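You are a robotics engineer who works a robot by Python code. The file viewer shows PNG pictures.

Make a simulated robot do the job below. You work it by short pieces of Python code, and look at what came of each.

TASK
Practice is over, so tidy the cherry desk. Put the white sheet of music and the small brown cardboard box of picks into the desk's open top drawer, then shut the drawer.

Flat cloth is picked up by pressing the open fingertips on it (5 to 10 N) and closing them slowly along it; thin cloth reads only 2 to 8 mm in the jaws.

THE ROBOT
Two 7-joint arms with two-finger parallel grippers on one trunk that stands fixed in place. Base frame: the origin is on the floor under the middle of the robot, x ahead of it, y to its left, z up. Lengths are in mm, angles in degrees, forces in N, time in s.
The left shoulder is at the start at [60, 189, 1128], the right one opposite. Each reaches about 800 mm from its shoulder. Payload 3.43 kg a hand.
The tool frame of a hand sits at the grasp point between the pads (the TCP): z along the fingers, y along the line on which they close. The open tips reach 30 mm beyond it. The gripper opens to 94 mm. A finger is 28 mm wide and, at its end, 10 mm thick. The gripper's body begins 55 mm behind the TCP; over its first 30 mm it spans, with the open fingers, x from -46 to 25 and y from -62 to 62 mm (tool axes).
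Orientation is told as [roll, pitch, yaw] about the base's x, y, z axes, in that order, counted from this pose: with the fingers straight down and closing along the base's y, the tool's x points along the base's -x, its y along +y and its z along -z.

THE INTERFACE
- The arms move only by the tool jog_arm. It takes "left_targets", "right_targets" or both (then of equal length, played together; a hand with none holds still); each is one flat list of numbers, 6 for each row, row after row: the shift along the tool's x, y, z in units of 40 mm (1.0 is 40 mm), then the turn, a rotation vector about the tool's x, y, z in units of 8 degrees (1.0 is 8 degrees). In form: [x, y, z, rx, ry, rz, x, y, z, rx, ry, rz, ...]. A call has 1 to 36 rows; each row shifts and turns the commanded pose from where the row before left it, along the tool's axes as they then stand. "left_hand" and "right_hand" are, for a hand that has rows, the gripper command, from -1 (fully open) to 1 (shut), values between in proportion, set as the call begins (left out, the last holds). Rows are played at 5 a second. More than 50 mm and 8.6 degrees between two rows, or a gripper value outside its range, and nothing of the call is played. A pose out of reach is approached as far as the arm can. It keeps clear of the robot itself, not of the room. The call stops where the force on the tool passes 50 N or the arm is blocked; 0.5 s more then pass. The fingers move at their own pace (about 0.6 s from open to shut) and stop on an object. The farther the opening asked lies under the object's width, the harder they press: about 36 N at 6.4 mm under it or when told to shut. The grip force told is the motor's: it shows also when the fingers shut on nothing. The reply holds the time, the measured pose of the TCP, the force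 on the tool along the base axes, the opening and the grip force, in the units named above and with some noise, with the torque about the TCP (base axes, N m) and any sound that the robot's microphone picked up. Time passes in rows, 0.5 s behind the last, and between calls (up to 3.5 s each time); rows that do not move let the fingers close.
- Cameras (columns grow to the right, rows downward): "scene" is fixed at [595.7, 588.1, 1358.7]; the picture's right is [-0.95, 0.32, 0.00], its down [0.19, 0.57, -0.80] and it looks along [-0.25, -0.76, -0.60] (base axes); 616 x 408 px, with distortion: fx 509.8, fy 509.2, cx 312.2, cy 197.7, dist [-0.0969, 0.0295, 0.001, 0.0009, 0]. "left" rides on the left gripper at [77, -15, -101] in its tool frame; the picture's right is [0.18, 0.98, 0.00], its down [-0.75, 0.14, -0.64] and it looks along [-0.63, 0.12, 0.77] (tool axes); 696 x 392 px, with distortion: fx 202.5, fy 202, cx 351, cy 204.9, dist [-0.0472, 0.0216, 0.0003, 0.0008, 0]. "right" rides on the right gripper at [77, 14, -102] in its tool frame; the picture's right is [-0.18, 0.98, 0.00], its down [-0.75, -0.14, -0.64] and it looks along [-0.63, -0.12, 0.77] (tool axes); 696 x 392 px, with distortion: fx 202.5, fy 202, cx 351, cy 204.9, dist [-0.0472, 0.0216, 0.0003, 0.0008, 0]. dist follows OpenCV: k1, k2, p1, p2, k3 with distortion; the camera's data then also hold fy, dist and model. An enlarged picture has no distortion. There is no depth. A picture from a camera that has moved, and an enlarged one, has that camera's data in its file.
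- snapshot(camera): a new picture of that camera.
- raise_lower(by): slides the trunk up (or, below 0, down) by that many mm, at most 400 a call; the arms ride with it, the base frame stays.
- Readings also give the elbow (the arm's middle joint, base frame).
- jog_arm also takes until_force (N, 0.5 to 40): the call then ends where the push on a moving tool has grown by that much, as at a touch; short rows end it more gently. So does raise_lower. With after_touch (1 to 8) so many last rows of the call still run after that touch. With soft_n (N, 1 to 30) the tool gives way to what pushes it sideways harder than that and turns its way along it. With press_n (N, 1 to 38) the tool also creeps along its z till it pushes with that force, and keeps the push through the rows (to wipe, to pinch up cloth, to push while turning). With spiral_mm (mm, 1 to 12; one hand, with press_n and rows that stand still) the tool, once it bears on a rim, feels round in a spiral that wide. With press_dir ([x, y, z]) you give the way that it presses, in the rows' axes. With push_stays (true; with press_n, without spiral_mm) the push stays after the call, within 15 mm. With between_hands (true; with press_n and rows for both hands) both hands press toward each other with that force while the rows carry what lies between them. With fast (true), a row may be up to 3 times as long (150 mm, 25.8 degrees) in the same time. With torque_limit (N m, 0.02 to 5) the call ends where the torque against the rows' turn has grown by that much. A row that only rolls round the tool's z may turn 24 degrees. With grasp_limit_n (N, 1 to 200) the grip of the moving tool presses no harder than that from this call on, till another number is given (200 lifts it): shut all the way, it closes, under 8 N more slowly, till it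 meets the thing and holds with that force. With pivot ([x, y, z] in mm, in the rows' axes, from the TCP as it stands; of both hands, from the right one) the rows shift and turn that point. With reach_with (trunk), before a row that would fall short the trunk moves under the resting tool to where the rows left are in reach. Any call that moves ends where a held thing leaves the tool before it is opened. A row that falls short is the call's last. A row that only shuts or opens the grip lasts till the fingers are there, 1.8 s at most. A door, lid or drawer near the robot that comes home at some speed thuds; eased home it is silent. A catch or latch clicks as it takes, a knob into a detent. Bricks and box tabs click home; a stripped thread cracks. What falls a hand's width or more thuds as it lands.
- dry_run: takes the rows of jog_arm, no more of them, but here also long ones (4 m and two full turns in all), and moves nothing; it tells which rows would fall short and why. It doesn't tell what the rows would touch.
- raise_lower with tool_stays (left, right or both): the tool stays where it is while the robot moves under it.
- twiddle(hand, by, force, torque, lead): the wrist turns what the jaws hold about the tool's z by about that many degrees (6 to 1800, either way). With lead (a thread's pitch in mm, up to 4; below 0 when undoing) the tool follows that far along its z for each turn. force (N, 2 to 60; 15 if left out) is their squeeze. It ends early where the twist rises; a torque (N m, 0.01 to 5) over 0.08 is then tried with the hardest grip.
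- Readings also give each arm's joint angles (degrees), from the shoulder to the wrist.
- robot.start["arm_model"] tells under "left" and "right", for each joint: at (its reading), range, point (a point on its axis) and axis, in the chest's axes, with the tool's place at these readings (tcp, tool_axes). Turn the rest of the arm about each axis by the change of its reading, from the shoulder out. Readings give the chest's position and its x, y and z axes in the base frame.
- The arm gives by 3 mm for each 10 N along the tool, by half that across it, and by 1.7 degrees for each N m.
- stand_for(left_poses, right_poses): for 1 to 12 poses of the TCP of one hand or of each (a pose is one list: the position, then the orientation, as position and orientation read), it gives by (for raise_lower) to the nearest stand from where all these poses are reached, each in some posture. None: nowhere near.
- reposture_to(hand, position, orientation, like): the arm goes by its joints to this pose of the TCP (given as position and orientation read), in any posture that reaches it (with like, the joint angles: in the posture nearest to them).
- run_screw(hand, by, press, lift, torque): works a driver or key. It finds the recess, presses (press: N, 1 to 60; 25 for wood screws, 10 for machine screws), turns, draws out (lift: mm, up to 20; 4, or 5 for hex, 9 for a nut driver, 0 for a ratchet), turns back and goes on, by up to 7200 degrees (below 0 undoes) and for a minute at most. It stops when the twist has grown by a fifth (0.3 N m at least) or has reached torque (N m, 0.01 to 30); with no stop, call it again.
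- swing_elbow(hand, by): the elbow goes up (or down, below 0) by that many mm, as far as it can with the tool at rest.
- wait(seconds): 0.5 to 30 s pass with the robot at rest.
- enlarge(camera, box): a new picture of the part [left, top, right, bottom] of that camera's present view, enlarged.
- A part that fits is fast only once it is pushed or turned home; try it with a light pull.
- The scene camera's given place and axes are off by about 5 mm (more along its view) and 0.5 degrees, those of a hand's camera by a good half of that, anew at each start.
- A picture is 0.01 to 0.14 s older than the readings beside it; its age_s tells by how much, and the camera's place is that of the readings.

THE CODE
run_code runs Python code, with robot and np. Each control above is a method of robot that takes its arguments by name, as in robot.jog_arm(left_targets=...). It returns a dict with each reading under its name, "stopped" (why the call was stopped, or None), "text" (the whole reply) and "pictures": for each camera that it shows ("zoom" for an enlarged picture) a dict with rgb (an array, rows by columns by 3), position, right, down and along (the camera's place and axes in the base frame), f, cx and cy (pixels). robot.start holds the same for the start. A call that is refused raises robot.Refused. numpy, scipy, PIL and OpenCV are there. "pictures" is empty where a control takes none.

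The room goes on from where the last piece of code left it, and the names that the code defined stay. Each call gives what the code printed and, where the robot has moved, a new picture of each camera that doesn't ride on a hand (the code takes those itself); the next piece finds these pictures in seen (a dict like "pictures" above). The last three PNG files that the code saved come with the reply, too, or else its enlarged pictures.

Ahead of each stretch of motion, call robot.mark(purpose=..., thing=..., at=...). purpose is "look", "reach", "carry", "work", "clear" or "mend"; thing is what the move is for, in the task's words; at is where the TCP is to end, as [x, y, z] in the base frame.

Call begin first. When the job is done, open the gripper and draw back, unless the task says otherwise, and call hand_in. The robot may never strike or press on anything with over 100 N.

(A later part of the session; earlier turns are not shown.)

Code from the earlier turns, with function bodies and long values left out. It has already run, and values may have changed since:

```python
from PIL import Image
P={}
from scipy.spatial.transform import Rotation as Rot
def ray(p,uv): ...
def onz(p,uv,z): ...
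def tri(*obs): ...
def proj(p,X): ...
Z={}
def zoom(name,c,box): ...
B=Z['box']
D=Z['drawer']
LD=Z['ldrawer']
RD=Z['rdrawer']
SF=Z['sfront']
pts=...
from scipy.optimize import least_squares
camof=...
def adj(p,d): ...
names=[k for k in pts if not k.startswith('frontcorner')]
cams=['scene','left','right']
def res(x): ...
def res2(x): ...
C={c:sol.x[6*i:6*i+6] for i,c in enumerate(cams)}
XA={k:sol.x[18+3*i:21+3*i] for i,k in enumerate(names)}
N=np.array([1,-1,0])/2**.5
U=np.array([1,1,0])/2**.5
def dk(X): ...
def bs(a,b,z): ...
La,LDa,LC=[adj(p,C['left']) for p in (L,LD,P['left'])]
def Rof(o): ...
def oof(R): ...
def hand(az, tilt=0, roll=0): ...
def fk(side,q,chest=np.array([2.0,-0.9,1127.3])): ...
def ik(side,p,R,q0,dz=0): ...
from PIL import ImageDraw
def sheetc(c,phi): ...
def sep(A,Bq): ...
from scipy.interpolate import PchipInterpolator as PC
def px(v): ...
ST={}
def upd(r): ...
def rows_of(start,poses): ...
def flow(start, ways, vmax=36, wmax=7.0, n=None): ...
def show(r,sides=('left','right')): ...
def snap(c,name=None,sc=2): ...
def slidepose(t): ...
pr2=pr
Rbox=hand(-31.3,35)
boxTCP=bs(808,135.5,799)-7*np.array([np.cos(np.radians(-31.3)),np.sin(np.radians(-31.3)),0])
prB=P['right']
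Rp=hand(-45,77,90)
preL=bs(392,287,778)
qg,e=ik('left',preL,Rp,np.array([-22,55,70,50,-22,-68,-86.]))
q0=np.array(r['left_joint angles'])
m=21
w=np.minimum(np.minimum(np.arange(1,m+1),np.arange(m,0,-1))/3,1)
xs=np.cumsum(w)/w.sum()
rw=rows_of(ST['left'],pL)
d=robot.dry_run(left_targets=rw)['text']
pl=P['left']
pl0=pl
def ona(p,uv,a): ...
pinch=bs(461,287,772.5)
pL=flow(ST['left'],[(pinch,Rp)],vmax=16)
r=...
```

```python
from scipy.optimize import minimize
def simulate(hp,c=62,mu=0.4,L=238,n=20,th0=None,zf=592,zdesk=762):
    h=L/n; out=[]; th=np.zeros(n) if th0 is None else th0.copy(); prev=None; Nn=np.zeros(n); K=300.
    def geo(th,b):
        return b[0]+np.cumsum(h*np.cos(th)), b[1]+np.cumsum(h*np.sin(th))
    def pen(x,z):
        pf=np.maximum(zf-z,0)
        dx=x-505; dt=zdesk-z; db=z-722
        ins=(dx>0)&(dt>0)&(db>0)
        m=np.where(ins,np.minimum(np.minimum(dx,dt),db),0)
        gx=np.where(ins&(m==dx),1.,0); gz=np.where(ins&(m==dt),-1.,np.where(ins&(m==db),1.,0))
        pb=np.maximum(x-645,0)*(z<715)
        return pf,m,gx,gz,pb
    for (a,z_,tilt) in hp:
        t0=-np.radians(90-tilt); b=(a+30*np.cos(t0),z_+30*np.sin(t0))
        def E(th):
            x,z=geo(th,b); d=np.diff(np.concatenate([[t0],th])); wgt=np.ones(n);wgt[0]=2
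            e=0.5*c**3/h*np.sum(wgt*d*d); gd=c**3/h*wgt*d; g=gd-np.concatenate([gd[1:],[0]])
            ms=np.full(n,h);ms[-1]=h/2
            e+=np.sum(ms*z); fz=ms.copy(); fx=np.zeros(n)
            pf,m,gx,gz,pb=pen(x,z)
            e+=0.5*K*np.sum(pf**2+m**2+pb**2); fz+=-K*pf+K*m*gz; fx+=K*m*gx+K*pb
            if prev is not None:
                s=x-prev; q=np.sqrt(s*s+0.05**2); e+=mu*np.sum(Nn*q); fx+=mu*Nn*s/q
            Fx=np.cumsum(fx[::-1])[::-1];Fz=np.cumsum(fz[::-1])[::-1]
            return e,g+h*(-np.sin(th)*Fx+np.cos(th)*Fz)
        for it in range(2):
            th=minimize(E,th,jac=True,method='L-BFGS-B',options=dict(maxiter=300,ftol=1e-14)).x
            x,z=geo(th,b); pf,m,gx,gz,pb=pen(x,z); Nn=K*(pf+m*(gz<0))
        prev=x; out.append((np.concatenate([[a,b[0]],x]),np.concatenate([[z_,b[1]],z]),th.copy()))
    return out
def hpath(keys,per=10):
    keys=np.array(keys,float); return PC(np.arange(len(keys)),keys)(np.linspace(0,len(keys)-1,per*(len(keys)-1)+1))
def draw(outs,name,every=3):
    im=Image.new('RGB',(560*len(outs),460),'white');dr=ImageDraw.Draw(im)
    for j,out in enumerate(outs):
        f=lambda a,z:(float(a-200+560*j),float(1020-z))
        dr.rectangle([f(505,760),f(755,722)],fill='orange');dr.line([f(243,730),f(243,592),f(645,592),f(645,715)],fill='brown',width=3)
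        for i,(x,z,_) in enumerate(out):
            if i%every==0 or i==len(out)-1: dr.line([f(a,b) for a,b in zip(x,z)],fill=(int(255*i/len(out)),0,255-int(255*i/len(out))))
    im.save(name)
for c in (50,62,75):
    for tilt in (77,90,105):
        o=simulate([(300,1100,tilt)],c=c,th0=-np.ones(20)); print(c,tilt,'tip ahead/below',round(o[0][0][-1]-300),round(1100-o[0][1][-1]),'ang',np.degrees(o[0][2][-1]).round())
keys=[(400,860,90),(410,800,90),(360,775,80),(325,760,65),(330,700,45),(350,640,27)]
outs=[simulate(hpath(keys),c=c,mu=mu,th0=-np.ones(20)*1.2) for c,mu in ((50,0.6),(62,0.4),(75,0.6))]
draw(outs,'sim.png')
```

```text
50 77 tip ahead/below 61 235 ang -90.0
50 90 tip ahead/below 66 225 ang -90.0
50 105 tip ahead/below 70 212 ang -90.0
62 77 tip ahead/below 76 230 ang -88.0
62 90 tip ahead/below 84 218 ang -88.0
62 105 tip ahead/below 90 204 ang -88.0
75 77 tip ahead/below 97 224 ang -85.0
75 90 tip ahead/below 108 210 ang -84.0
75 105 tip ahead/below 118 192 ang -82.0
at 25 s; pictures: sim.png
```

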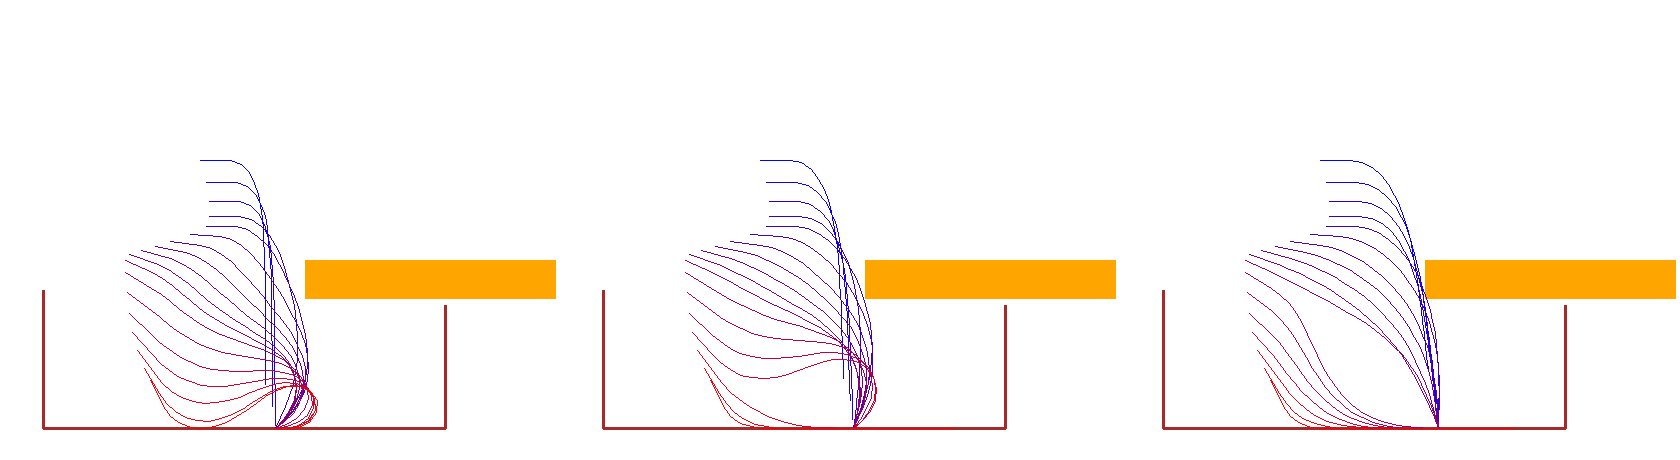

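```python
keys=[(461,774,77),(440,830,74),(400,920,76),(368,978,80)]
for c in (50,62,75):
    o=simulate(hpath(keys,8),c=c,mu=0.3,th0=np.zeros(20))
    print(c,[(round(x[0]),round(z[0]),round(x[-1]),round(z[-1])) for x,z,_ in o[12::2]])
ways=[(bs(a,287,z),hand(-45,t,90)) for a,z,t in keys[1:]]
pL=flow(ST['left'],ways,vmax=16)
rw=rows_of(ST['left'],pL); d=robot.dry_run(left_targets=rw)['text'];print(len(pL),d)
if 'every row' in d:
    robot.mark(purpose='carry',thing='white sheet of music',at=[float(v) for v in bs(350,287,635)])
    r=robot.jog_arm(left_targets=rw); show(r,['left'])
    snap('left');zoom('z1','scene',[100,60,420,350])
```

```text
50 [(421, 875, 480, 638), (410, 899, 470, 663), (400, 920, 460, 684), (391, 937, 452, 702), (383, 953, 444, 718), (375, 966, 437, 733), (368, 978, 430, 745)]
62 [(421, 875, 495, 643), (410, 899, 485, 668), (400, 920, 475, 689), (391, 937, 467, 707), (383, 953, 460, 723), (375, 966, 452, 738), (368, 978, 446, 750)]
75 [(421, 875, 656, 762), (410, 899, 633, 762), (400, 920, 609, 762), (391, 937, 584, 762), (383, 953, 557, 762), (375, 966, 474, 744), (368, 978, 468, 757)]
17 every row is in reach
t 28.2 stopped None
left desk [365.9 285.9 976.1] ori [79.7, 0.5, -134.8] F [-0.2, -0.9, 0.4] T [0.0, 0.02, 0.01] w 6.2 g 35.7 q [-22.1, -1.9, 88.7, 74.0, -25.4, -62.3, -82.2]
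left joints allow a turn about the tool's z of: [90.0, -260.0] | chest position: [2.1, -1.6, 1123.6]
z1 (411, 616, 3) 703.4 382.9 195.0
at 29 s; pictures: scene, left.png, z1.png
```

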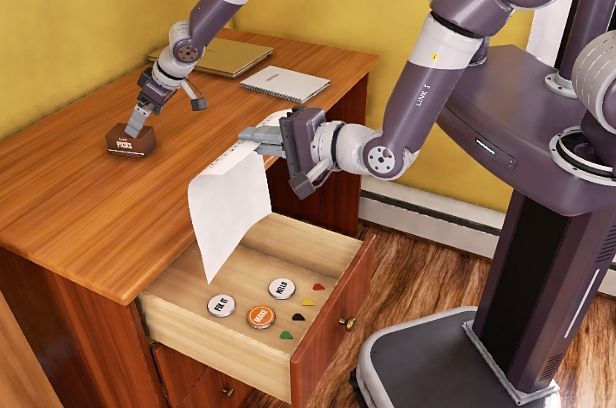

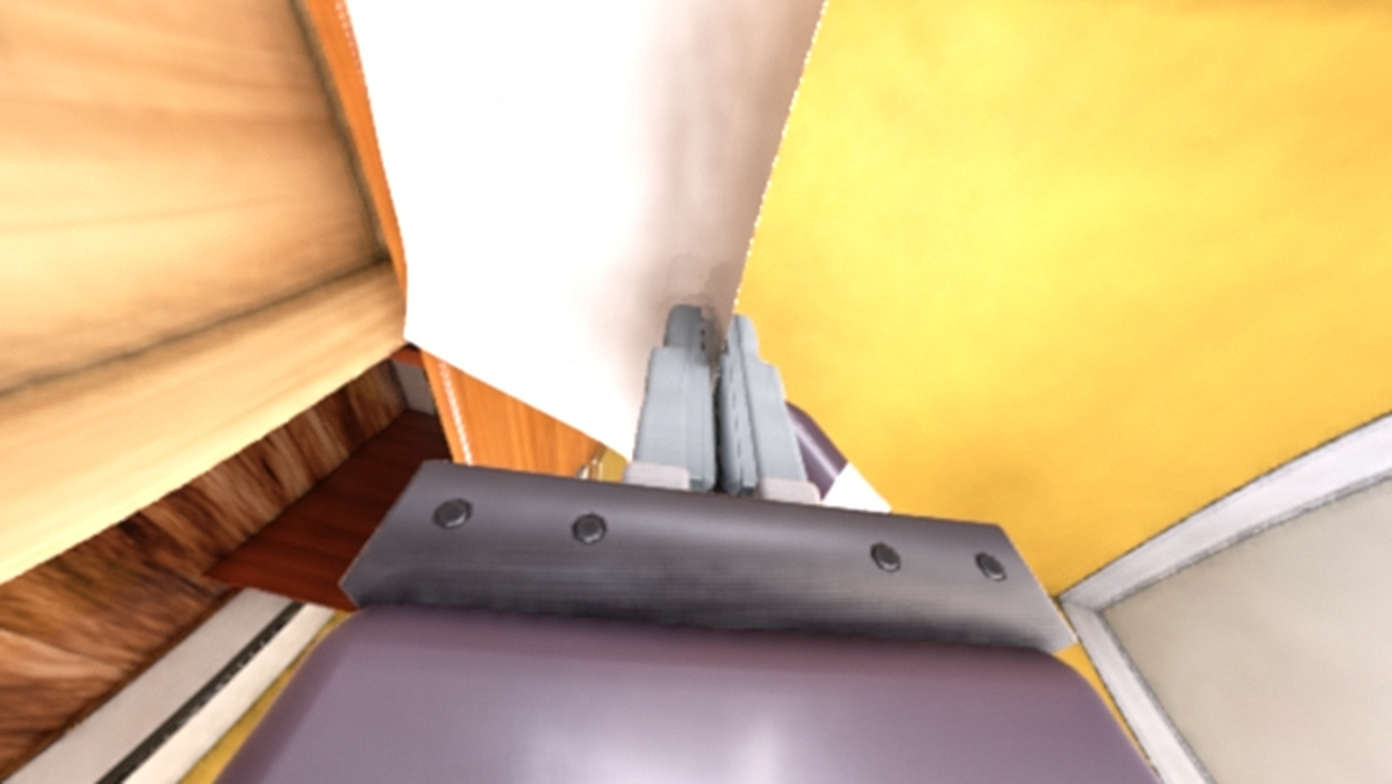

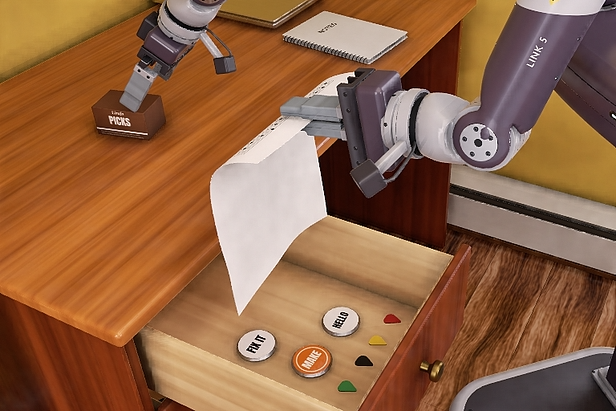

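```python
def onb(p,uv,b):
    o,d=ray(p,uv); return dk(o+d*(b-o@U)/(d@U))
z1=adj(Z['z1'],C['scene']); pl=P['left']
x,e=tri((z1,(327,215)),(pl,(202,169)));print('tip right',dk(x),e)
print('left edge',[onb(z1,uv,392) for uv in [(228,163),(213,174),(210,190),(216,235),(228,280),(239,316)]])
print('right edge',[onb(z1,uv,178) for uv in [(314,138),(322,180),(327,215)]])
zoom('z2','scene',[150,90,330,310]); snap('left')
```

```text
tip right [347.  294.  875.3] [15.1, 15.1]
left edge [array([394.3, 392. , 974.2]), array([416.1, 392. , 954. ]), array([423.9, 392. , 931.2]), array([426.8, 392. , 869.2]), array([420.8, 392. , 804.3]), array([413.4, 392. , 748.8])]
right edge [array([430.4, 178. , 873.8]), array([421.8, 178. , 808.9]), array([416.9, 178. , 750. ])]
z2 (411, 616, 3) 936.6 442.8 201.1
at 30 s; pictures: z2.png, left.png
```

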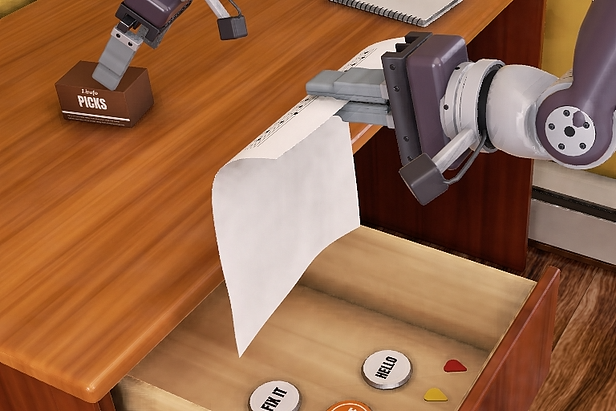

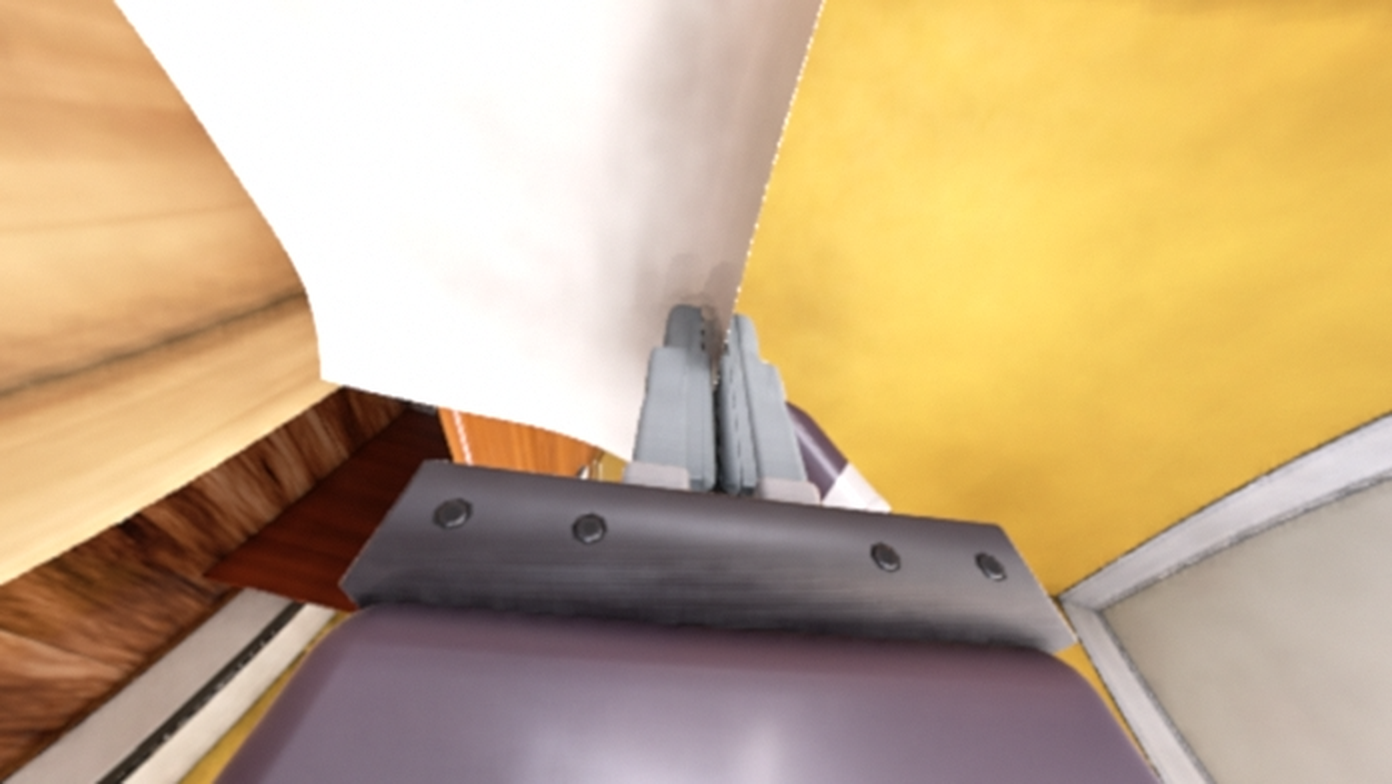

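```python
z2=adj(Z['z2'],C['scene']); pl=P['left']
x,e=tri((z2,(361,224)),(pl,(161,189)));print('tip right',dk(x),e, onb(pl,(161,189),178))
print('left edge',[onb(z2,uv,392) for uv in [(277,159),(231,162),(215,176),(212,200),(218,255),(231,310),(239,358)]])
print('right edge',[onb(z2,uv,178) for uv in [(348,125),(356,180),(361,224)]])
print('right edge L',[onb(pl,uv,178) for uv in [(315,228),(280,215),(220,203),(161,189)]])
zoom('z2','scene',[150,90,330,310]); snap('left')
```

```text
tip right [405.3 206.8 777.3] [2.3, 2.3] [429.  178.  738.1]
left edge [array([356.8, 392. , 985.2]), array([400.2, 392. , 969.2]), array([418.2, 392. , 950.7]), array([425.6, 392. , 925.3]), array([429.7, 392. , 867.4]), array([426.2, 392. , 807. ]), array([426.9, 392. , 747.8])]
right edge [array([433.9, 178. , 873. ]), array([428.6, 178. , 808.1]), array([425.8, 178. , 751.8])]
right edge L [array([431.5, 178. , 939. ]), array([437.7, 178. , 891.6]), array([431.5, 178. , 815.7]), array([429. , 178. , 738.1])]
z2 (411, 616, 3) 936.6 442.8 201.1
at 30 s; pictures: z2.png, left.png
```

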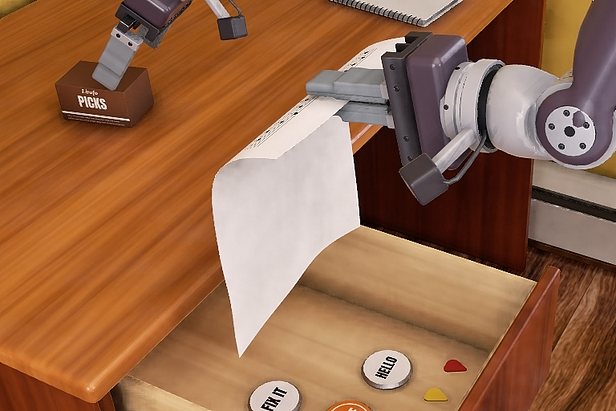

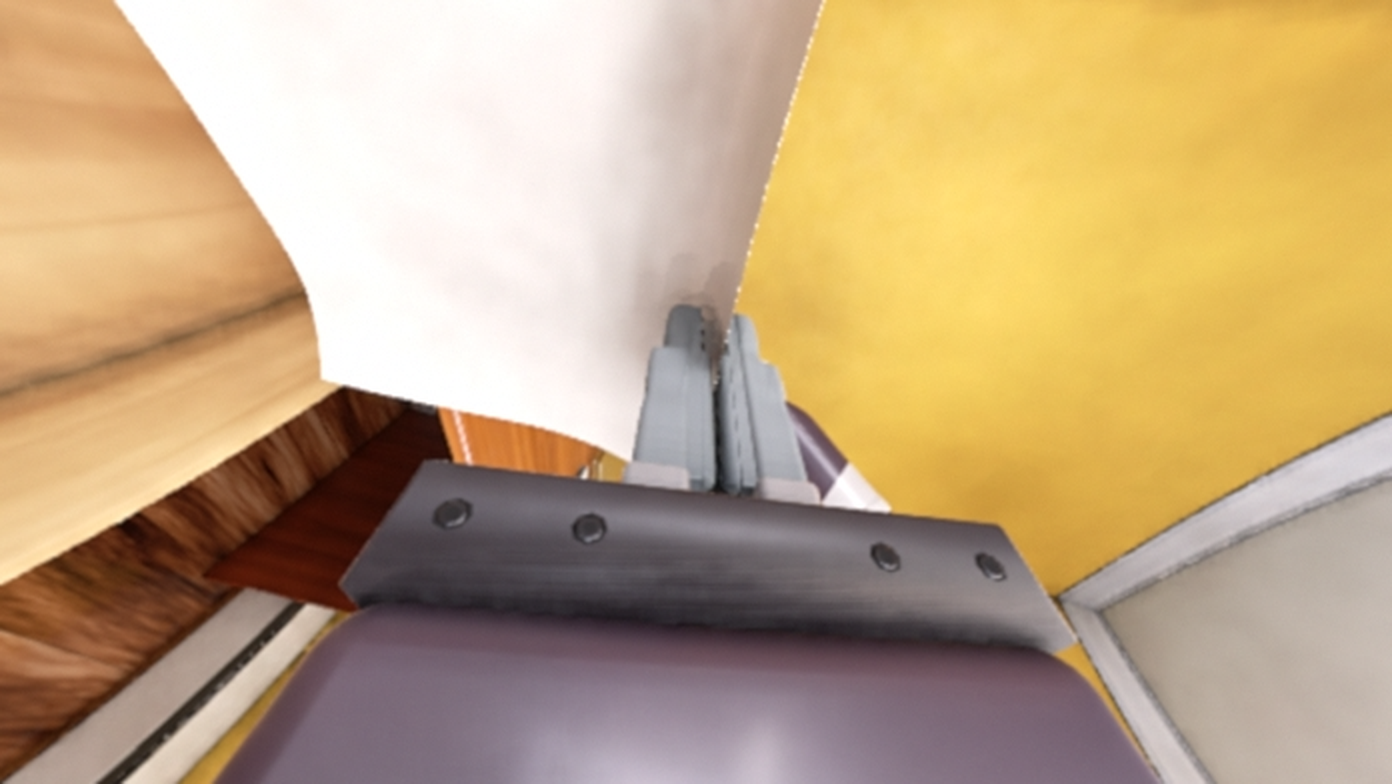

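```python
def handpoly(a,z,tilt,fw=22):
    t=np.radians(tilt); ez=np.array([np.sin(t),-np.cos(t)]); ey=np.array([np.cos(t),np.sin(t)])
    pts=[(30,fw-8),(5,fw-8),(5,fw-2),(-55,fw),(-55,63),(-88,63),(-112,56),(-115,48),(-250,48)]
    pts=pts+[(u,-v) for u,v in pts[::-1]]
    return np.array([np.array([a,z])+u*ez+v*ey for u,v in pts])
def clear(a,z,tilt,fw=22):
    Pn=handpoly(a,z,tilt,fw); Q=np.concatenate([np.linspace(Pn[i],Pn[(i+1)%len(Pn)],25) for i in range(len(Pn))])
    def dr(x0,x1,z0,z1):
        dx=np.maximum(x0-Q[:,0],Q[:,0]-x1);dz=np.maximum(z0-Q[:,1],Q[:,1]-z1)
        return np.where((dx<0)&(dz<0),np.maximum(dx,dz),np.hypot(np.maximum(dx,0),np.maximum(dz,0))).min()
    return min(dr(215,233,580,731),dr(233,245,580,716)),dr(503,900,722,762),Q[:,1].min()-600
cands={
'A':[(428,860,70),(428,828,66),(385,818,58),(335,785,45),(305,740,30),(315,695,20),(335,655,22),(355,636,27)],
'B':[(435,870,60),(436,836,55),(385,822,48),(335,790,38),(300,745,26),(305,700,16),(330,655,18),(355,636,25)],
}
import time
for k,keys in cands.items():
    hp=hpath(keys,6); cl=np.array([clear(*h) for h in hp]); print(k,cl.min(0),[round(v) for v in cl[::3,0]])
    t=time.time()
    outs=[simulate(hp,c=c,mu=mu,th0=-np.ones(20)*1.4) for c,mu in ((44,0.7),(50,0.35),(50,1.0))]
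    print([(round(o[-1][0][-1]),round(o[-1][1][3:].max()),round(min(x[-1] for x,z,_ in o if z[-1]<594))) for o in outs],time.time()-t)
    draw(outs,'sim'+k+'.png',2)
```

```text
A [-3.4 67.2  2.9] [134, 121, 115, 105, 91, 72, 52, 38, 25, 11, 2, -3, -1, 4, 9]
[(478, 610, 478), (600, 594, 484), (484, 610, 484)] 2.6602494716644287
B [-5.7 67.8  2.9] [159, 147, 141, 128, 106, 85, 66, 51, 36, 22, 5, -6, -1, 6, 12]
[(480, 610, 479), (599, 594, 479), (485, 609, 484)] 2.596949815750122
at 30 s; pictures: simA.png, simB.png
```

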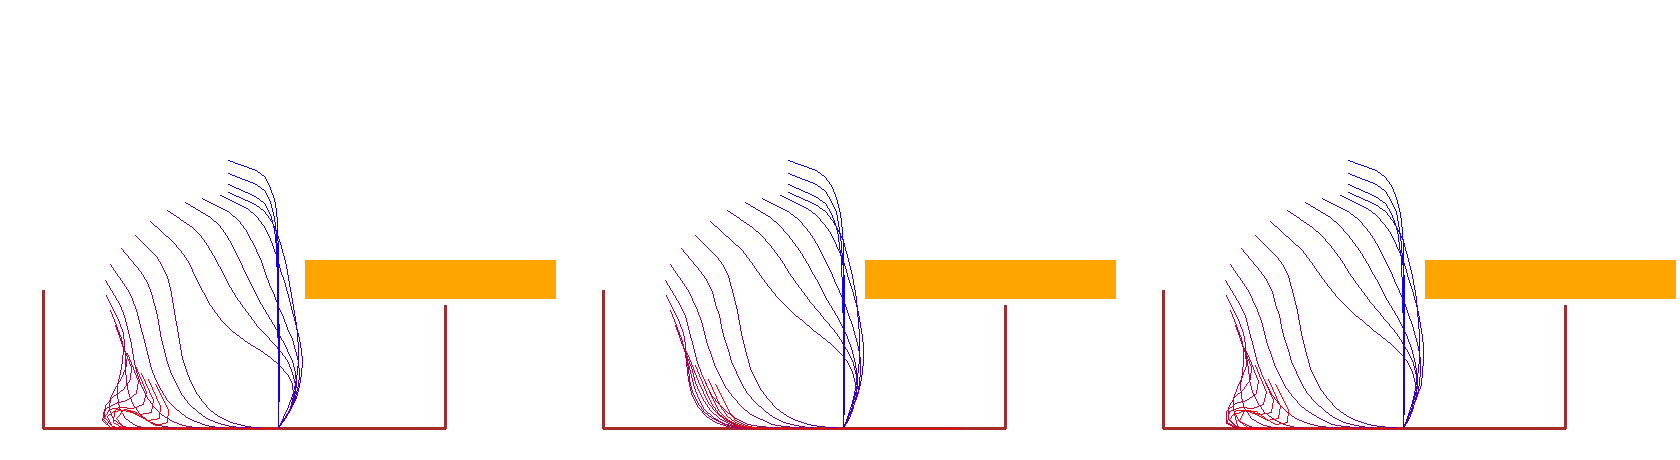

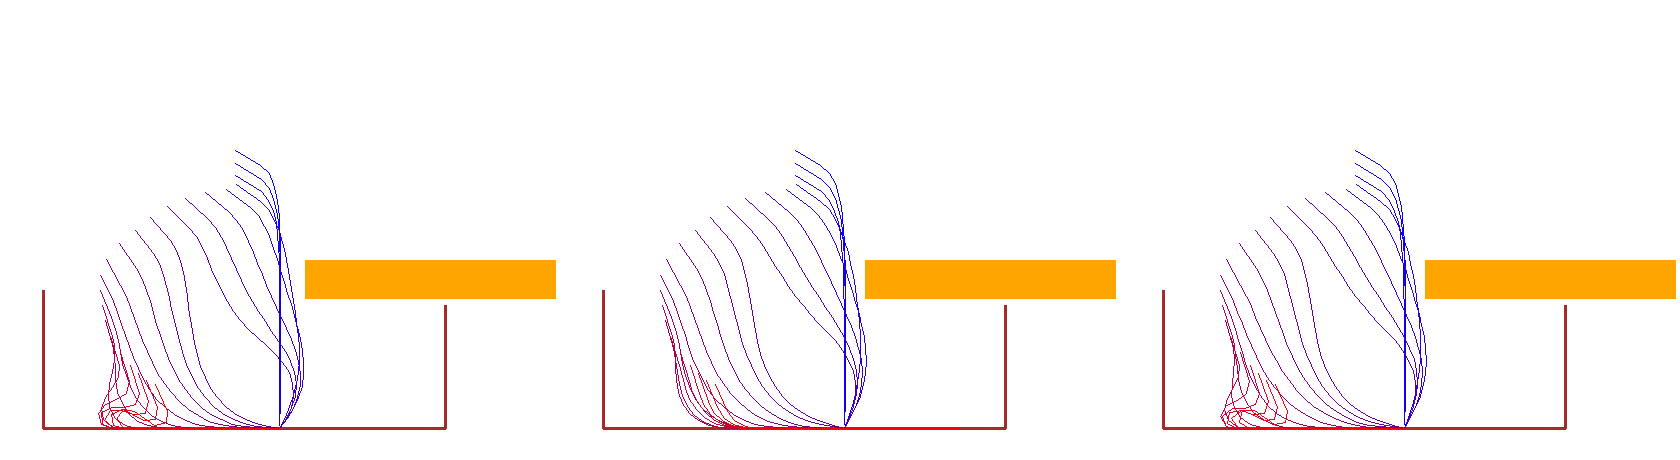

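```python
def amin(z,t,mg=12):
    for a in np.arange(440,240,-2.):
        if clear(a,z,t)[0]<mg: return a+2
    return 240
for t in (15,25,35,45,55,65):
    print(t,[(z,amin(z,t)) for z in (780,760,740,720,700,680,660,640)])
pre=[(440,865,66),(440,832,62),(392,820,56),(340,790,50)]
base=simulate(hpath(pre,5),c=50,mu=0.55,th0=-np.ones(20)*1.4)
cands={
'C':[(340,790,50),(325,750,35),(335,700,25),(350,660,24),(365,636,28)],
'D':[(340,790,50),(345,750,48),(365,705,45),(385,665,42),(395,640,40)],
'E':[(340,790,50),(335,755,42),(348,705,35),(365,665,33),(380,637,33)],
'F':[(340,790,50),(345,765,62),(375,725,58),(400,685,54),(410,650,48)],
'G':[(340,790,50),(310,760,30),(315,705,12),(320,660,10),(345,636,20)],
}
for k,keys in cands.items():
    hp=hpath(keys,5); cl=np.array([clear(*h) for h in hp])
    res_=[]
    for mu in (0.4,0.5,0.6,0.75):
        o=simulate(hp,c=50,mu=mu,th0=base[-1][2]); res_.append((mu,round(o[-1][0][-1])))
    print(k,cl.min(0),res_)
```

```text
15 [(780, 240), (760, np.float64(256.0)), (740, np.float64(266.0)), (720, np.float64(278.0)), (700, np.float64(320.0)), (680, np.float64(334.0)), (660, np.float64(338.0)), (640, np.float64(342.0))]
25 [(780, 240), (760, np.float64(252.0)), (740, np.float64(266.0)), (720, np.float64(280.0)), (700, np.float64(336.0)), (680, np.float64(346.0)), (660, np.float64(352.0)), (640, np.float64(356.0))]
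35 [(780, 240), (760, np.float64(246.0)), (740, np.float64(268.0)), (720, np.float64(334.0)), (700, np.float64(348.0)), (680, np.float64(360.0)), (660, np.float64(368.0)), (640, np.float64(372.0))]
45 [(780, 240), (760, np.float64(248.0)), (740, np.float64(332.0)), (720, np.float64(350.0)), (700, np.float64(366.0)), (680, np.float64(376.0)), (660, np.float64(390.0)), (640, np.float64(410.0))]
55 [(780, 240), (760, np.float64(324.0)), (740, np.float64(352.0)), (720, np.float64(368.0)), (700, np.float64(382.0)), (680, np.float64(410.0)), (660, np.float64(440.0)), (640, np.float64(442.0))]
65 [(780, 240), (760, np.float64(348.0)), (740, np.float64(370.0)), (720, np.float64(400.0)), (700, np.float64(442.0)), (680, np.float64(442.0)), (660, np.float64(442.0)), (640, np.float64(442.0))]
C [  9.9 108.5   2.9] [(0.4, 611), (0.5, 486), (0.6, 485), (0.75, 485)]
D [14.8 95.1  8. ] [(0.4, 486), (0.5, 486), (0.6, 485), (0.75, 485)]
E [ 12.2 100.2   4.2] [(0.4, 628), (0.5, 486), (0.6, 485), (0.75, 485)]
F [10.2 81.9 19.5] [(0.4, 488), (0.5, 486), (0.6, 486), (0.75, 485)]
G [  0.9 118.3   3. ] [(0.4, 587), (0.5, 482), (0.6, 483), (0.75, 485)]
at 30 s; pictures: none, as the robot has not moved
```

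```python
def adjc(p,d):
    A=np.array([p['right'],p['down'],p['along']]).T
    return adj(p,np.concatenate([A@d[:3],A@d[3:6]]))
obs=[]
for k in names:
    if k.startswith('box') or k=='knob': continue
    for p,uv in pts[k]: obs.append((k,camof[id(p)],p,uv,1.0 if camof[id(p)]!='scene' else 1.5,id(p) if False else (camof[id(p)],0)))
obs+=[('hello','left',pl0,(109,202),1.5,('left',1)),('fixit','left',pl0,(163,49.5),1.5,('left',1))]
obs+=[('bTFR','right',prB,(393,128),0.7,('right',2)),('bTBR','right',prB,(313.5,143),0.7,('right',2)),('bTFL','right',prB,(390,176),0.7,('right',2)),('bTBL','right',prB,(339,184),0.7,('right',2)),
      ('bBFR','right',prB,(384,73.5),0.7,('right',2)),('bBBR','right',prB,(310,89.5),0.7,('right',2)),
      ('bTFR','right',pr2,(87,284),1,('right',1)),('bTFL','right',pr2,(123,322),1,('right',1)),('bTBL','right',pr2,(44,318),1,('right',1)),('bBFR','right',pr2,(138,238),1,('right',1)),('bBBR','right',pr2,(61,224),1,('right',1)),
      ('bTFL','scene',B,(116,159),5,('scene',0)),('bTBL','scene',B,(201,82),5,('scene',0))]
nm2=sorted({o[0] for o in obs}); views=sorted({o[5] for o in obs if o[1]!='scene'})
init=dict(XA); init.update(bTFR=bs(759,153,810),bTBR=bs(773,96,810),bTFL=bs(845,174,810),bTBL=bs(859,117,810),bBFR=bs(759,153,760),bBBR=bs(773,96,760))
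def res3(x):
    r=[];Cc={c:x[6*i:6*i+6] for i,c in enumerate(cams)};V={v:x[18+6*i:24+6*i] for i,v in enumerate(views)};o0=18+6*len(views)
    Xs={k:x[o0+3*i:o0+3*i+3] for i,k in enumerate(nm2)}
    for c in cams:
        s=1 if c=='scene' else 0.6; r+=list(Cc[c][:3]/(5*s))+list(Cc[c][3:]/(0.5*s))
    for v in views: r+=list(V[v][:3]/1.0)+list(V[v][3:]/0.2)
    for k,c,p,uv,sg,v in obs:
        r+=list((proj(adjc(p,Cc[c]+V.get(v,0)),Xs[k])-uv)/sg)
    sh=['sh_topL','sh_topR','sh_botR','sh_botL']
    r+=[(Xs[k][2]-762)/1.5 for k in sh]+[(Xs[k][2]-758.5)/2 for k in('bBFR','bBBR')]
    for grp in (['hello','make','fixit','playon','encore'],['bTFR','bTBR','bTFL','bTBL']):
        zs=np.array([Xs[k][2] for k in grp]); r+=list(zs-zs.mean())
    for i,l in enumerate([215.9,279.4,215.9,279.4]): r.append((np.linalg.norm(Xs[sh[i]]-Xs[sh[(i+1)%4]])-l)/1.0)
    return np.array(r)
s3=least_squares(res3,np.concatenate([np.zeros(18+6*len(views))]+[init[k] for k in nm2]));print(s3.cost)
CC={c:s3.x[6*i:6*i+6] for i,c in enumerate(cams)};print(CC)
o0=18+6*len(views);X3={k:s3.x[o0+3*i:o0+3*i+3] for i,k in enumerate(nm2)}
for k in nm2: print(k,dk(X3[k]))
q0_=adjc(pl0,CC['left']);qLD=adjc(LD,CC['left']);qRD=adjc(RD,CC['right']);qD=adjc(D,CC['scene']);qSF=adjc(SF,CC['scene'])
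for zf in (585,590,595):
    print(zf,'right wall',[round(dk(onz(p,uv,zf))[1]) for p,uv in[(q0_,(150,255)),(q0_,(5,362)),(qLD,(146,200)),(qLD,(275,0)),(qD,(232,84)),(qD,(468,170))]],'back',dk(onz(q0_,(276,60),zf)),'front-left corner',dk(onz(qRD,(452,146),zf)))
print('knob',dk(tri((qSF,(341,229)),(qLD,(520,29)))[0]),'panel',dk(tri((qSF,(227,309)),(qLD,(605,246)),(qRD,(608,153)))[0]),'wall top',dk(tri((qSF,(213,301)),(qLD,(582,237)),(qRD,(562,162)))[0]))
keys=[(272,885,0),(274,860,0),(312,849,0),(362,815,0),(405,760,0),(428,700,0)]
hp=hpath(keys,6);print(np.array([clear(*h) for h in hp]).min(0))
outs=[simulate(hp,c=50,mu=mu,zf=zf,th0=-np.ones(20)*np.pi/2) for mu,zf in ((0.25,586),(0.5,592),(0.9,598))]
print([round(o[-1][0][-1]) for o in outs]);draw(outs,'sim.png',2)
```

```text
12.957342983738354
{'scene': array([ 1.4,  0.3, -8.9,  0.4,  0.2, -0.3]), 'left': array([ 0.4,  0.1,  4.7, -0.2,  0.2,  0.1]), 'right': array([ 4. ,  1.7,  1.6, -0. ,  0.1, -0.1])}
bBBR [775.3 101.8 758.3]
bBFR [759.5 158.9 759.9]
bTBL [859.3 123.3 808.2]
bTBR [775.7 102.2 808.1]
bTFL [845.3 179.5 808.3]
bTFR [761.6 158.7 807.7]
encore [455.1 396.8 599. ]
fixit [457.5 322.  598.6]
greenpick [309.7 327.3 596.7]
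hello [372.9 228.  598.7]
make [373.  311.4 598.9]
playon [373.1 399.6 599.1]
redpick [310.4 189.6 595.9]
sh_botL [770.4 200.6 761.4]
sh_botR [554.6 200.3 762.8]
sh_topL [770.9 -78.4 761.1]
sh_topR [555.2 -78.5 761.2]
yellowpick [309.8 237.8 597.3]
585 right wall [145, 143, 150, 147, 143, 144] back [657.8 309.3 585. ] front-left corner [240.  444.4 585. ]
590 right wall [150, 148, 152, 149, 148, 148] back [648.8 310.5 590. ] front-left corner [241.7 440.8 590. ]
595 right wall [155, 153, 154, 151, 152, 153] back [639.7 311.7 595. ] front-left corner [243.5 437.3 595. ]
knob [196.4 294.1 656. ] panel [219.9 453.  730.5] wall top [236.4 441.3 715.4]
[101.1  12.   70. ]
[251, 274, 273]
at 30 s; pictures: sim.png
```

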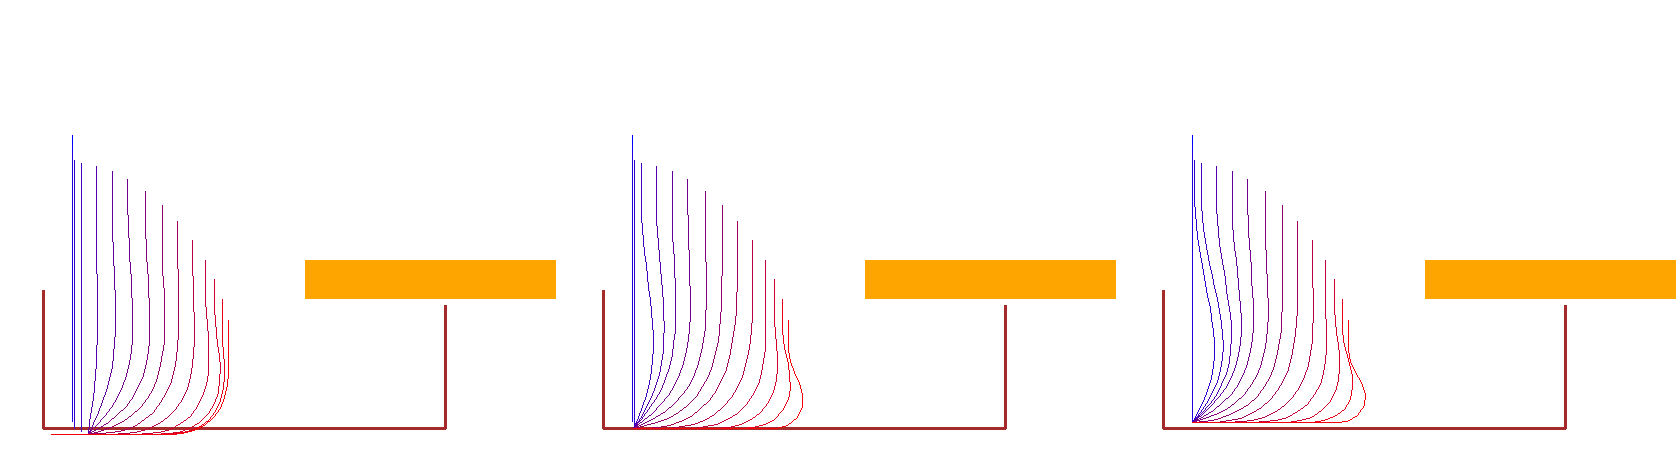

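```python
ways=[(bs(368,289,972),hand(-32,50,90)),(bs(372,292,960),hand(-27,22,84)),(bs(375,294,942),hand(-27,2,52)),
      (bs(372,294,916),hand(45,0,90)),(bs(333,294,894),hand(100,0,90)),(bs(266,294,880),hand(135,0,90))]
pL=flow(ST['left'],ways,wmax=8.0)
rw=rows_of(ST['left'],pL); d=robot.dry_run(left_targets=rw)['text'];print(len(pL),d)
q=np.array(r['left_joint angles'])
for p,R in pL[::3]+[pL[-1]]:
    q,e=ik('left',p,R,q); print(dk(p),q,round(e,1))
Rv=hand(135,0,90)
lay=[(bs(a,294,z),Rv) for a,z in [(268,860),(306,849),(358,817),(408,770),(444,724)]]
for p,R in lay:
    q,e=ik('left',p,R,q); print(dk(p),q,round(e,1))
```

```text
30 left hand would fall short: row 9, 10, 11, 12, 13, 14 (row 9: the arm can't take that pose from this posture; short by 3.0 mm and 7.0 degrees; another posture of the arm reaches the last pose; with reach_with the robot looks for a place from which the rows are in reach)
[366.  286.1 976.1] [-22.6  -2.3  87.9  74.9 -24.2 -59.1 -82.1] 0.0
[367.3 288.2 973.6] [-28.6  -7.6  78.5  80.8 -12.  -29.6 -82.6] 0.0
[370.1 290.7 966.6] [-31.6  -2.7  70.4  71.3 -13.4   5.9 -71.5] 0.0
[373.  292.7 955.8] [-31.9  11.8  58.3  61.4  -4.7  31.9 -67.1] 0.0
[374.9 294.  944.2] [-31.1  24.9  49.   53.   -1.   49.2 -50.5] 0.0
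[373.8 294.  926.1] [-30.8  29.6  47.5  50.6  -0.2  51.7 -28. ] 0.0
[369.2 294.  911.1] [-30.6  30.8  48.2  50.5   0.   50.6  -4.4] 0.0
[353.6 294.  901.7] [-30.1  28.1  51.1  53.4   0.   47.5  19.1] 0.0
[329.5 294.  892.8] [-29.3  23.5  55.2  58.1   0.   43.3  42.3] 0.0
[284.7 294.  883.2] [-27.5  15.3  61.3  66.8   0.   36.7  64.5] 0.0
[266. 294. 880.] [-26.7  12.   63.7  70.3   0.   34.2  71.6] 0.0
[268. 294. 860.] [-26.8  15.4  64.3  68.3   0.   32.2  71.7] 0.0
[306. 294. 849.] [-28.4  24.9  59.4  60.1   0.   35.7  73.4] 0.0
[358. 294. 817.] [-30.2  41.7  50.4  47.7   0.   40.2  75.2] 0.0
[408. 294. 770.] [-31.7  63.8  36.3  33.6   0.   46.4  76.6] 0.0
[444. 294. 724.] [-32.5  91.4  11.3  22.4   0.   55.   77.5] 0.0
at 30 s; pictures: scene
```

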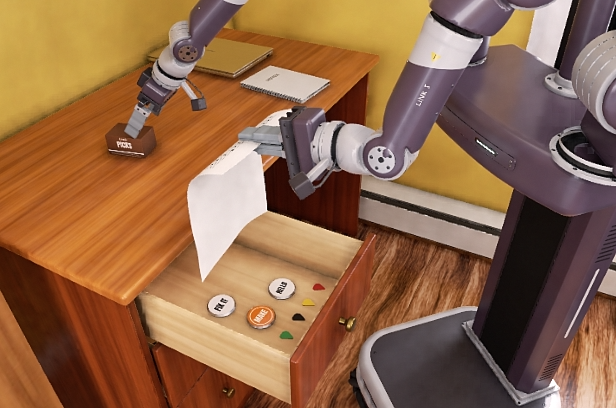

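```python
qs=np.array(r['left_joint angles'])
for dz in (0,-40,-80,-120):
    print(dz,[ (ik('left',bs(444,294,724),Rv,np.array([-32,70,30,35,0,48,77.]),dz)[0]) ], ik('right',boxTCP,Rbox,np.array([24,70,14,40,-10,21,14.]),dz))
def tiltv(t,az=-30):  # upright hand leaned forward by t in the arm's plane
    ax=np.array([np.sin(np.radians(az)),-np.cos(np.radians(az)),0]); return Rot.from_rotvec(ax*np.radians(t)).as_matrix()
print(tiltv(10)@Rv[:,2])
for v,(a1,a2) in enumerate([(-31,-31),(-33,-31),(-30,-30)]):
    ways=[(bs(368,289,968),hand(a1,55,90)),(bs(370,292,950),hand(a2,25,86)),(bs(372,294,930),hand(-30,4,55)),
      (bs(370,294,910),hand(45,0,90)),(bs(333,294,892),hand(100,0,90)),(bs(266,294,880),hand(135,0,90))]
    pL=flow(ST['left'],ways,wmax=8.0)
    print(len(pL),robot.dry_run(left_targets=rows_of(ST['left'],pL))['text'])
    print(robot.dry_run(left_targets=rows_of(ST['left'],pL+lay))['text'] if len(pL)<=31 else '')
```

```text
0 [array([-32.5,  91.4,  11.3,  22.4,   0. ,  55. ,  77.5])] (array([ 23.9,  81.2,  13.3,  33.3, -14. ,  17.9,  19.4]), np.float64(0.0012504521475008783))
-40 [array([-32.5,  79.5,  19.3,  27.1,   0. ,  54.3,  77.5])] (array([ 23.9,  73. ,  15.9,  38.5, -13.6,  18.4,  19. ]), np.float64(0.0010542111093623104))
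-80 [array([-32.5,  70.8,  22.9,  31.4,   0. ,  55. ,  77.5])] (array([ 23.9,  66.6,  16.5,  42.7, -12.5,  20. ,  17.9]), np.float64(0.000902867759178203))
-120 [array([-32.5,  65.7,  18.3,  41.1,   0. ,  55. ,  77.5])] (array([ 23.9,  61.4,  16. ,  45.8, -11.2,  22.6,  16.4]), np.float64(0.0007678916473175958))
[ 0.2 -0.1 -1. ]
31 every row is in reach
every row is in reach
31 every row is in reach
every row is in reach
31 every row is in reach
every row is in reach
at 30 s; pictures: scene
```

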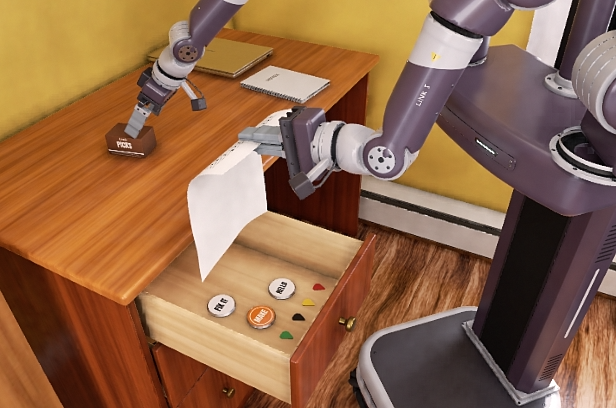

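```python
ways=[(bs(368,289,968),hand(-31,55,90)),(bs(370,292,950),hand(-31,25,86)),(bs(372,294,930),hand(-30,4,55)),
      (bs(370,294,910),hand(45,0,90)),(bs(333,294,892),hand(100,0,90)),(bs(268,294,880),hand(135,0,90))]
pL=flow(ST['left'],ways,wmax=7.6)
rw=rows_of(ST['left'],pL); d=robot.dry_run(left_targets=rw)['text'];print(len(pL),d)
if 'every row' in d:
    robot.mark(purpose='carry',thing='white sheet of music',at=[float(v) for v in bs(443,294,724)])
    r=robot.jog_arm(left_targets=rw); show(r)
    snap('left');zoom('z1','scene',[130,120,450,400])
```

```text
32 every row is in reach
t 36.6 stopped None
left desk [269.8 294.6 880.1] ori [-0.6, 0.2, 44.5] F [-0.3, 0.4, -0.4] T [-0.02, -0.03, -0.04] w 6.2 g 36.3 q [-26.6, 16.3, 55.6, 76.9, 0.8, 30.7, 70.5]
right desk [762.8 121.1 855.3] ori [-0.3, -34.9, -31.2] F [0.1, 0.7, -0.8] T [-0.01, -0.02, 0.01] w 93.7 g 0.0 q [23.5, 56.0, 30.3, 49.6, -26.4, 10.3, 32.3]
left joints allow a turn about the tool's z of: [240.0, -100.0] | chest position: [0.4, -1.6, 1129.8]
z1 (411, 616, 3) 729.7 341.3 113.1
at 37 s; pictures: scene, left.png, z1.png
```

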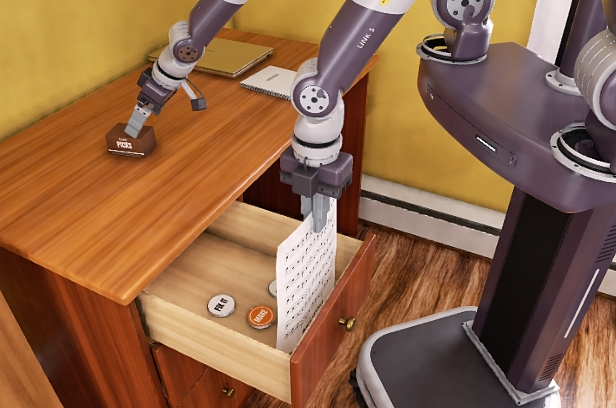

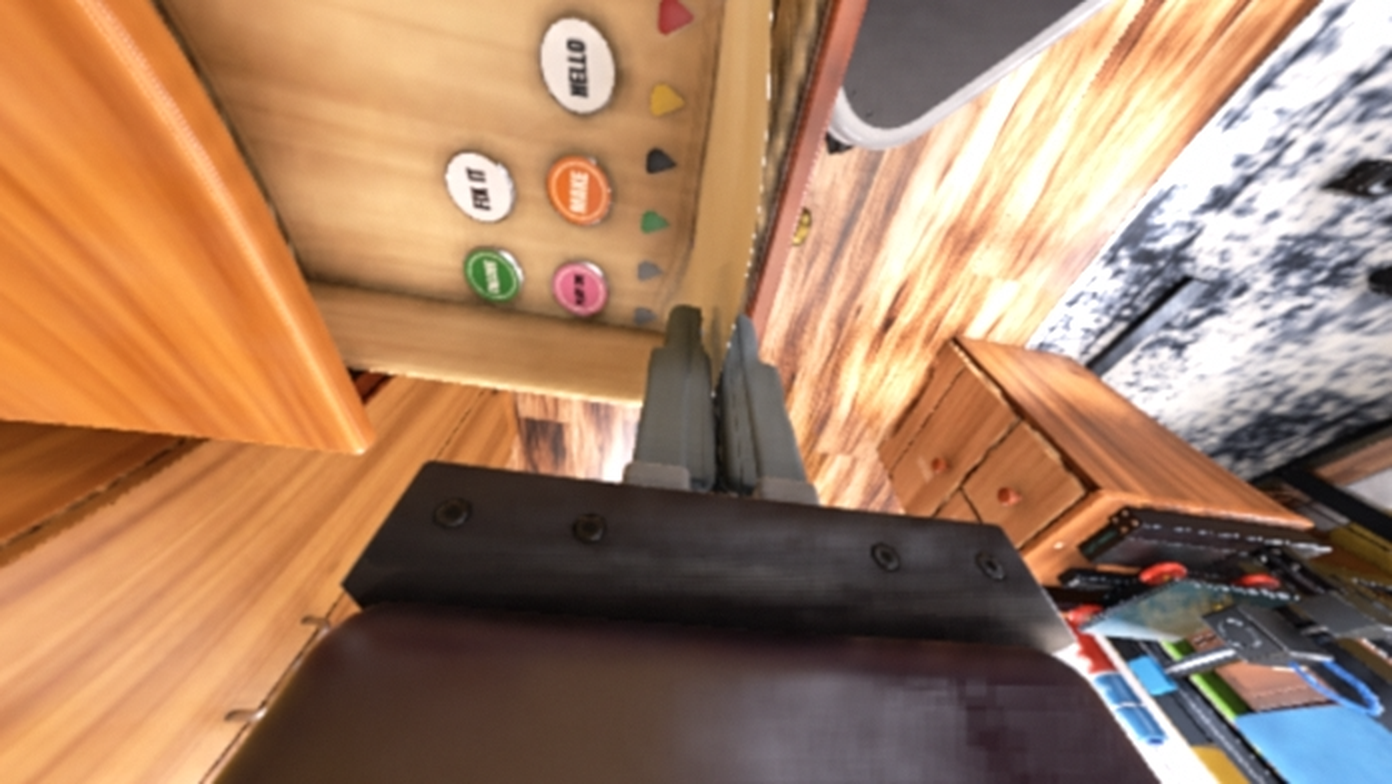

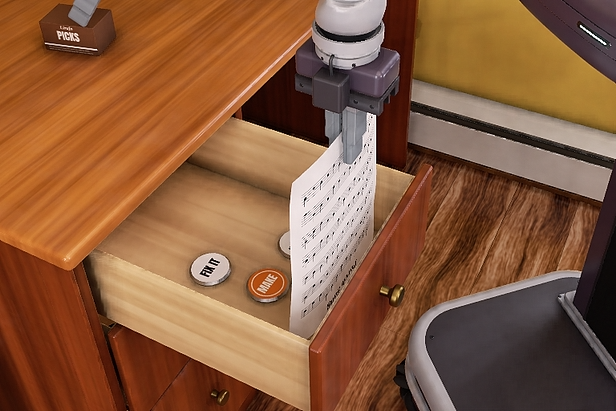

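```python
pl=adjc(snap('left'),CC['left'])
print([dk(onz(pl,uv,612)) for uv in [(360,2),(353,70),(347,120),(333,163)]])
print('badges',[dk(onz(pl,uv,599)) for uv in [(289,33),(289.5,95),(240,93),(290,144),(246.5,137)]])
print('desk edge',[dk(onz(pl,uv,750)) for uv in [(186,218),(130,100)]])
zoom('z2','left',[290,0,430,170]); zoom('z1','scene',[240,180,400,380])
```

```text
[array([280.3, 178.8, 612. ]), array([275. , 254.2, 612. ]), array([271.2, 330. , 612. ]), array([284.6, 418.6, 612. ])]
badges [array([374.9, 227.1, 599. ]), array([374.2, 310.2, 599. ]), array([457.7, 321.5, 599. ]), array([373.4, 399.2, 599. ]), array([457. , 399.4, 599. ])]
desk edge [array([504.5, 482.5, 750. ]), array([503.4, 308.5, 750. ])]
z2 (390, 696, 3) 447.9 328.1 467.0
z1 (411, 616, 3) 1032.6 291.9 35.8
at 37 s; pictures: left.png, z2.png, z1.png
```

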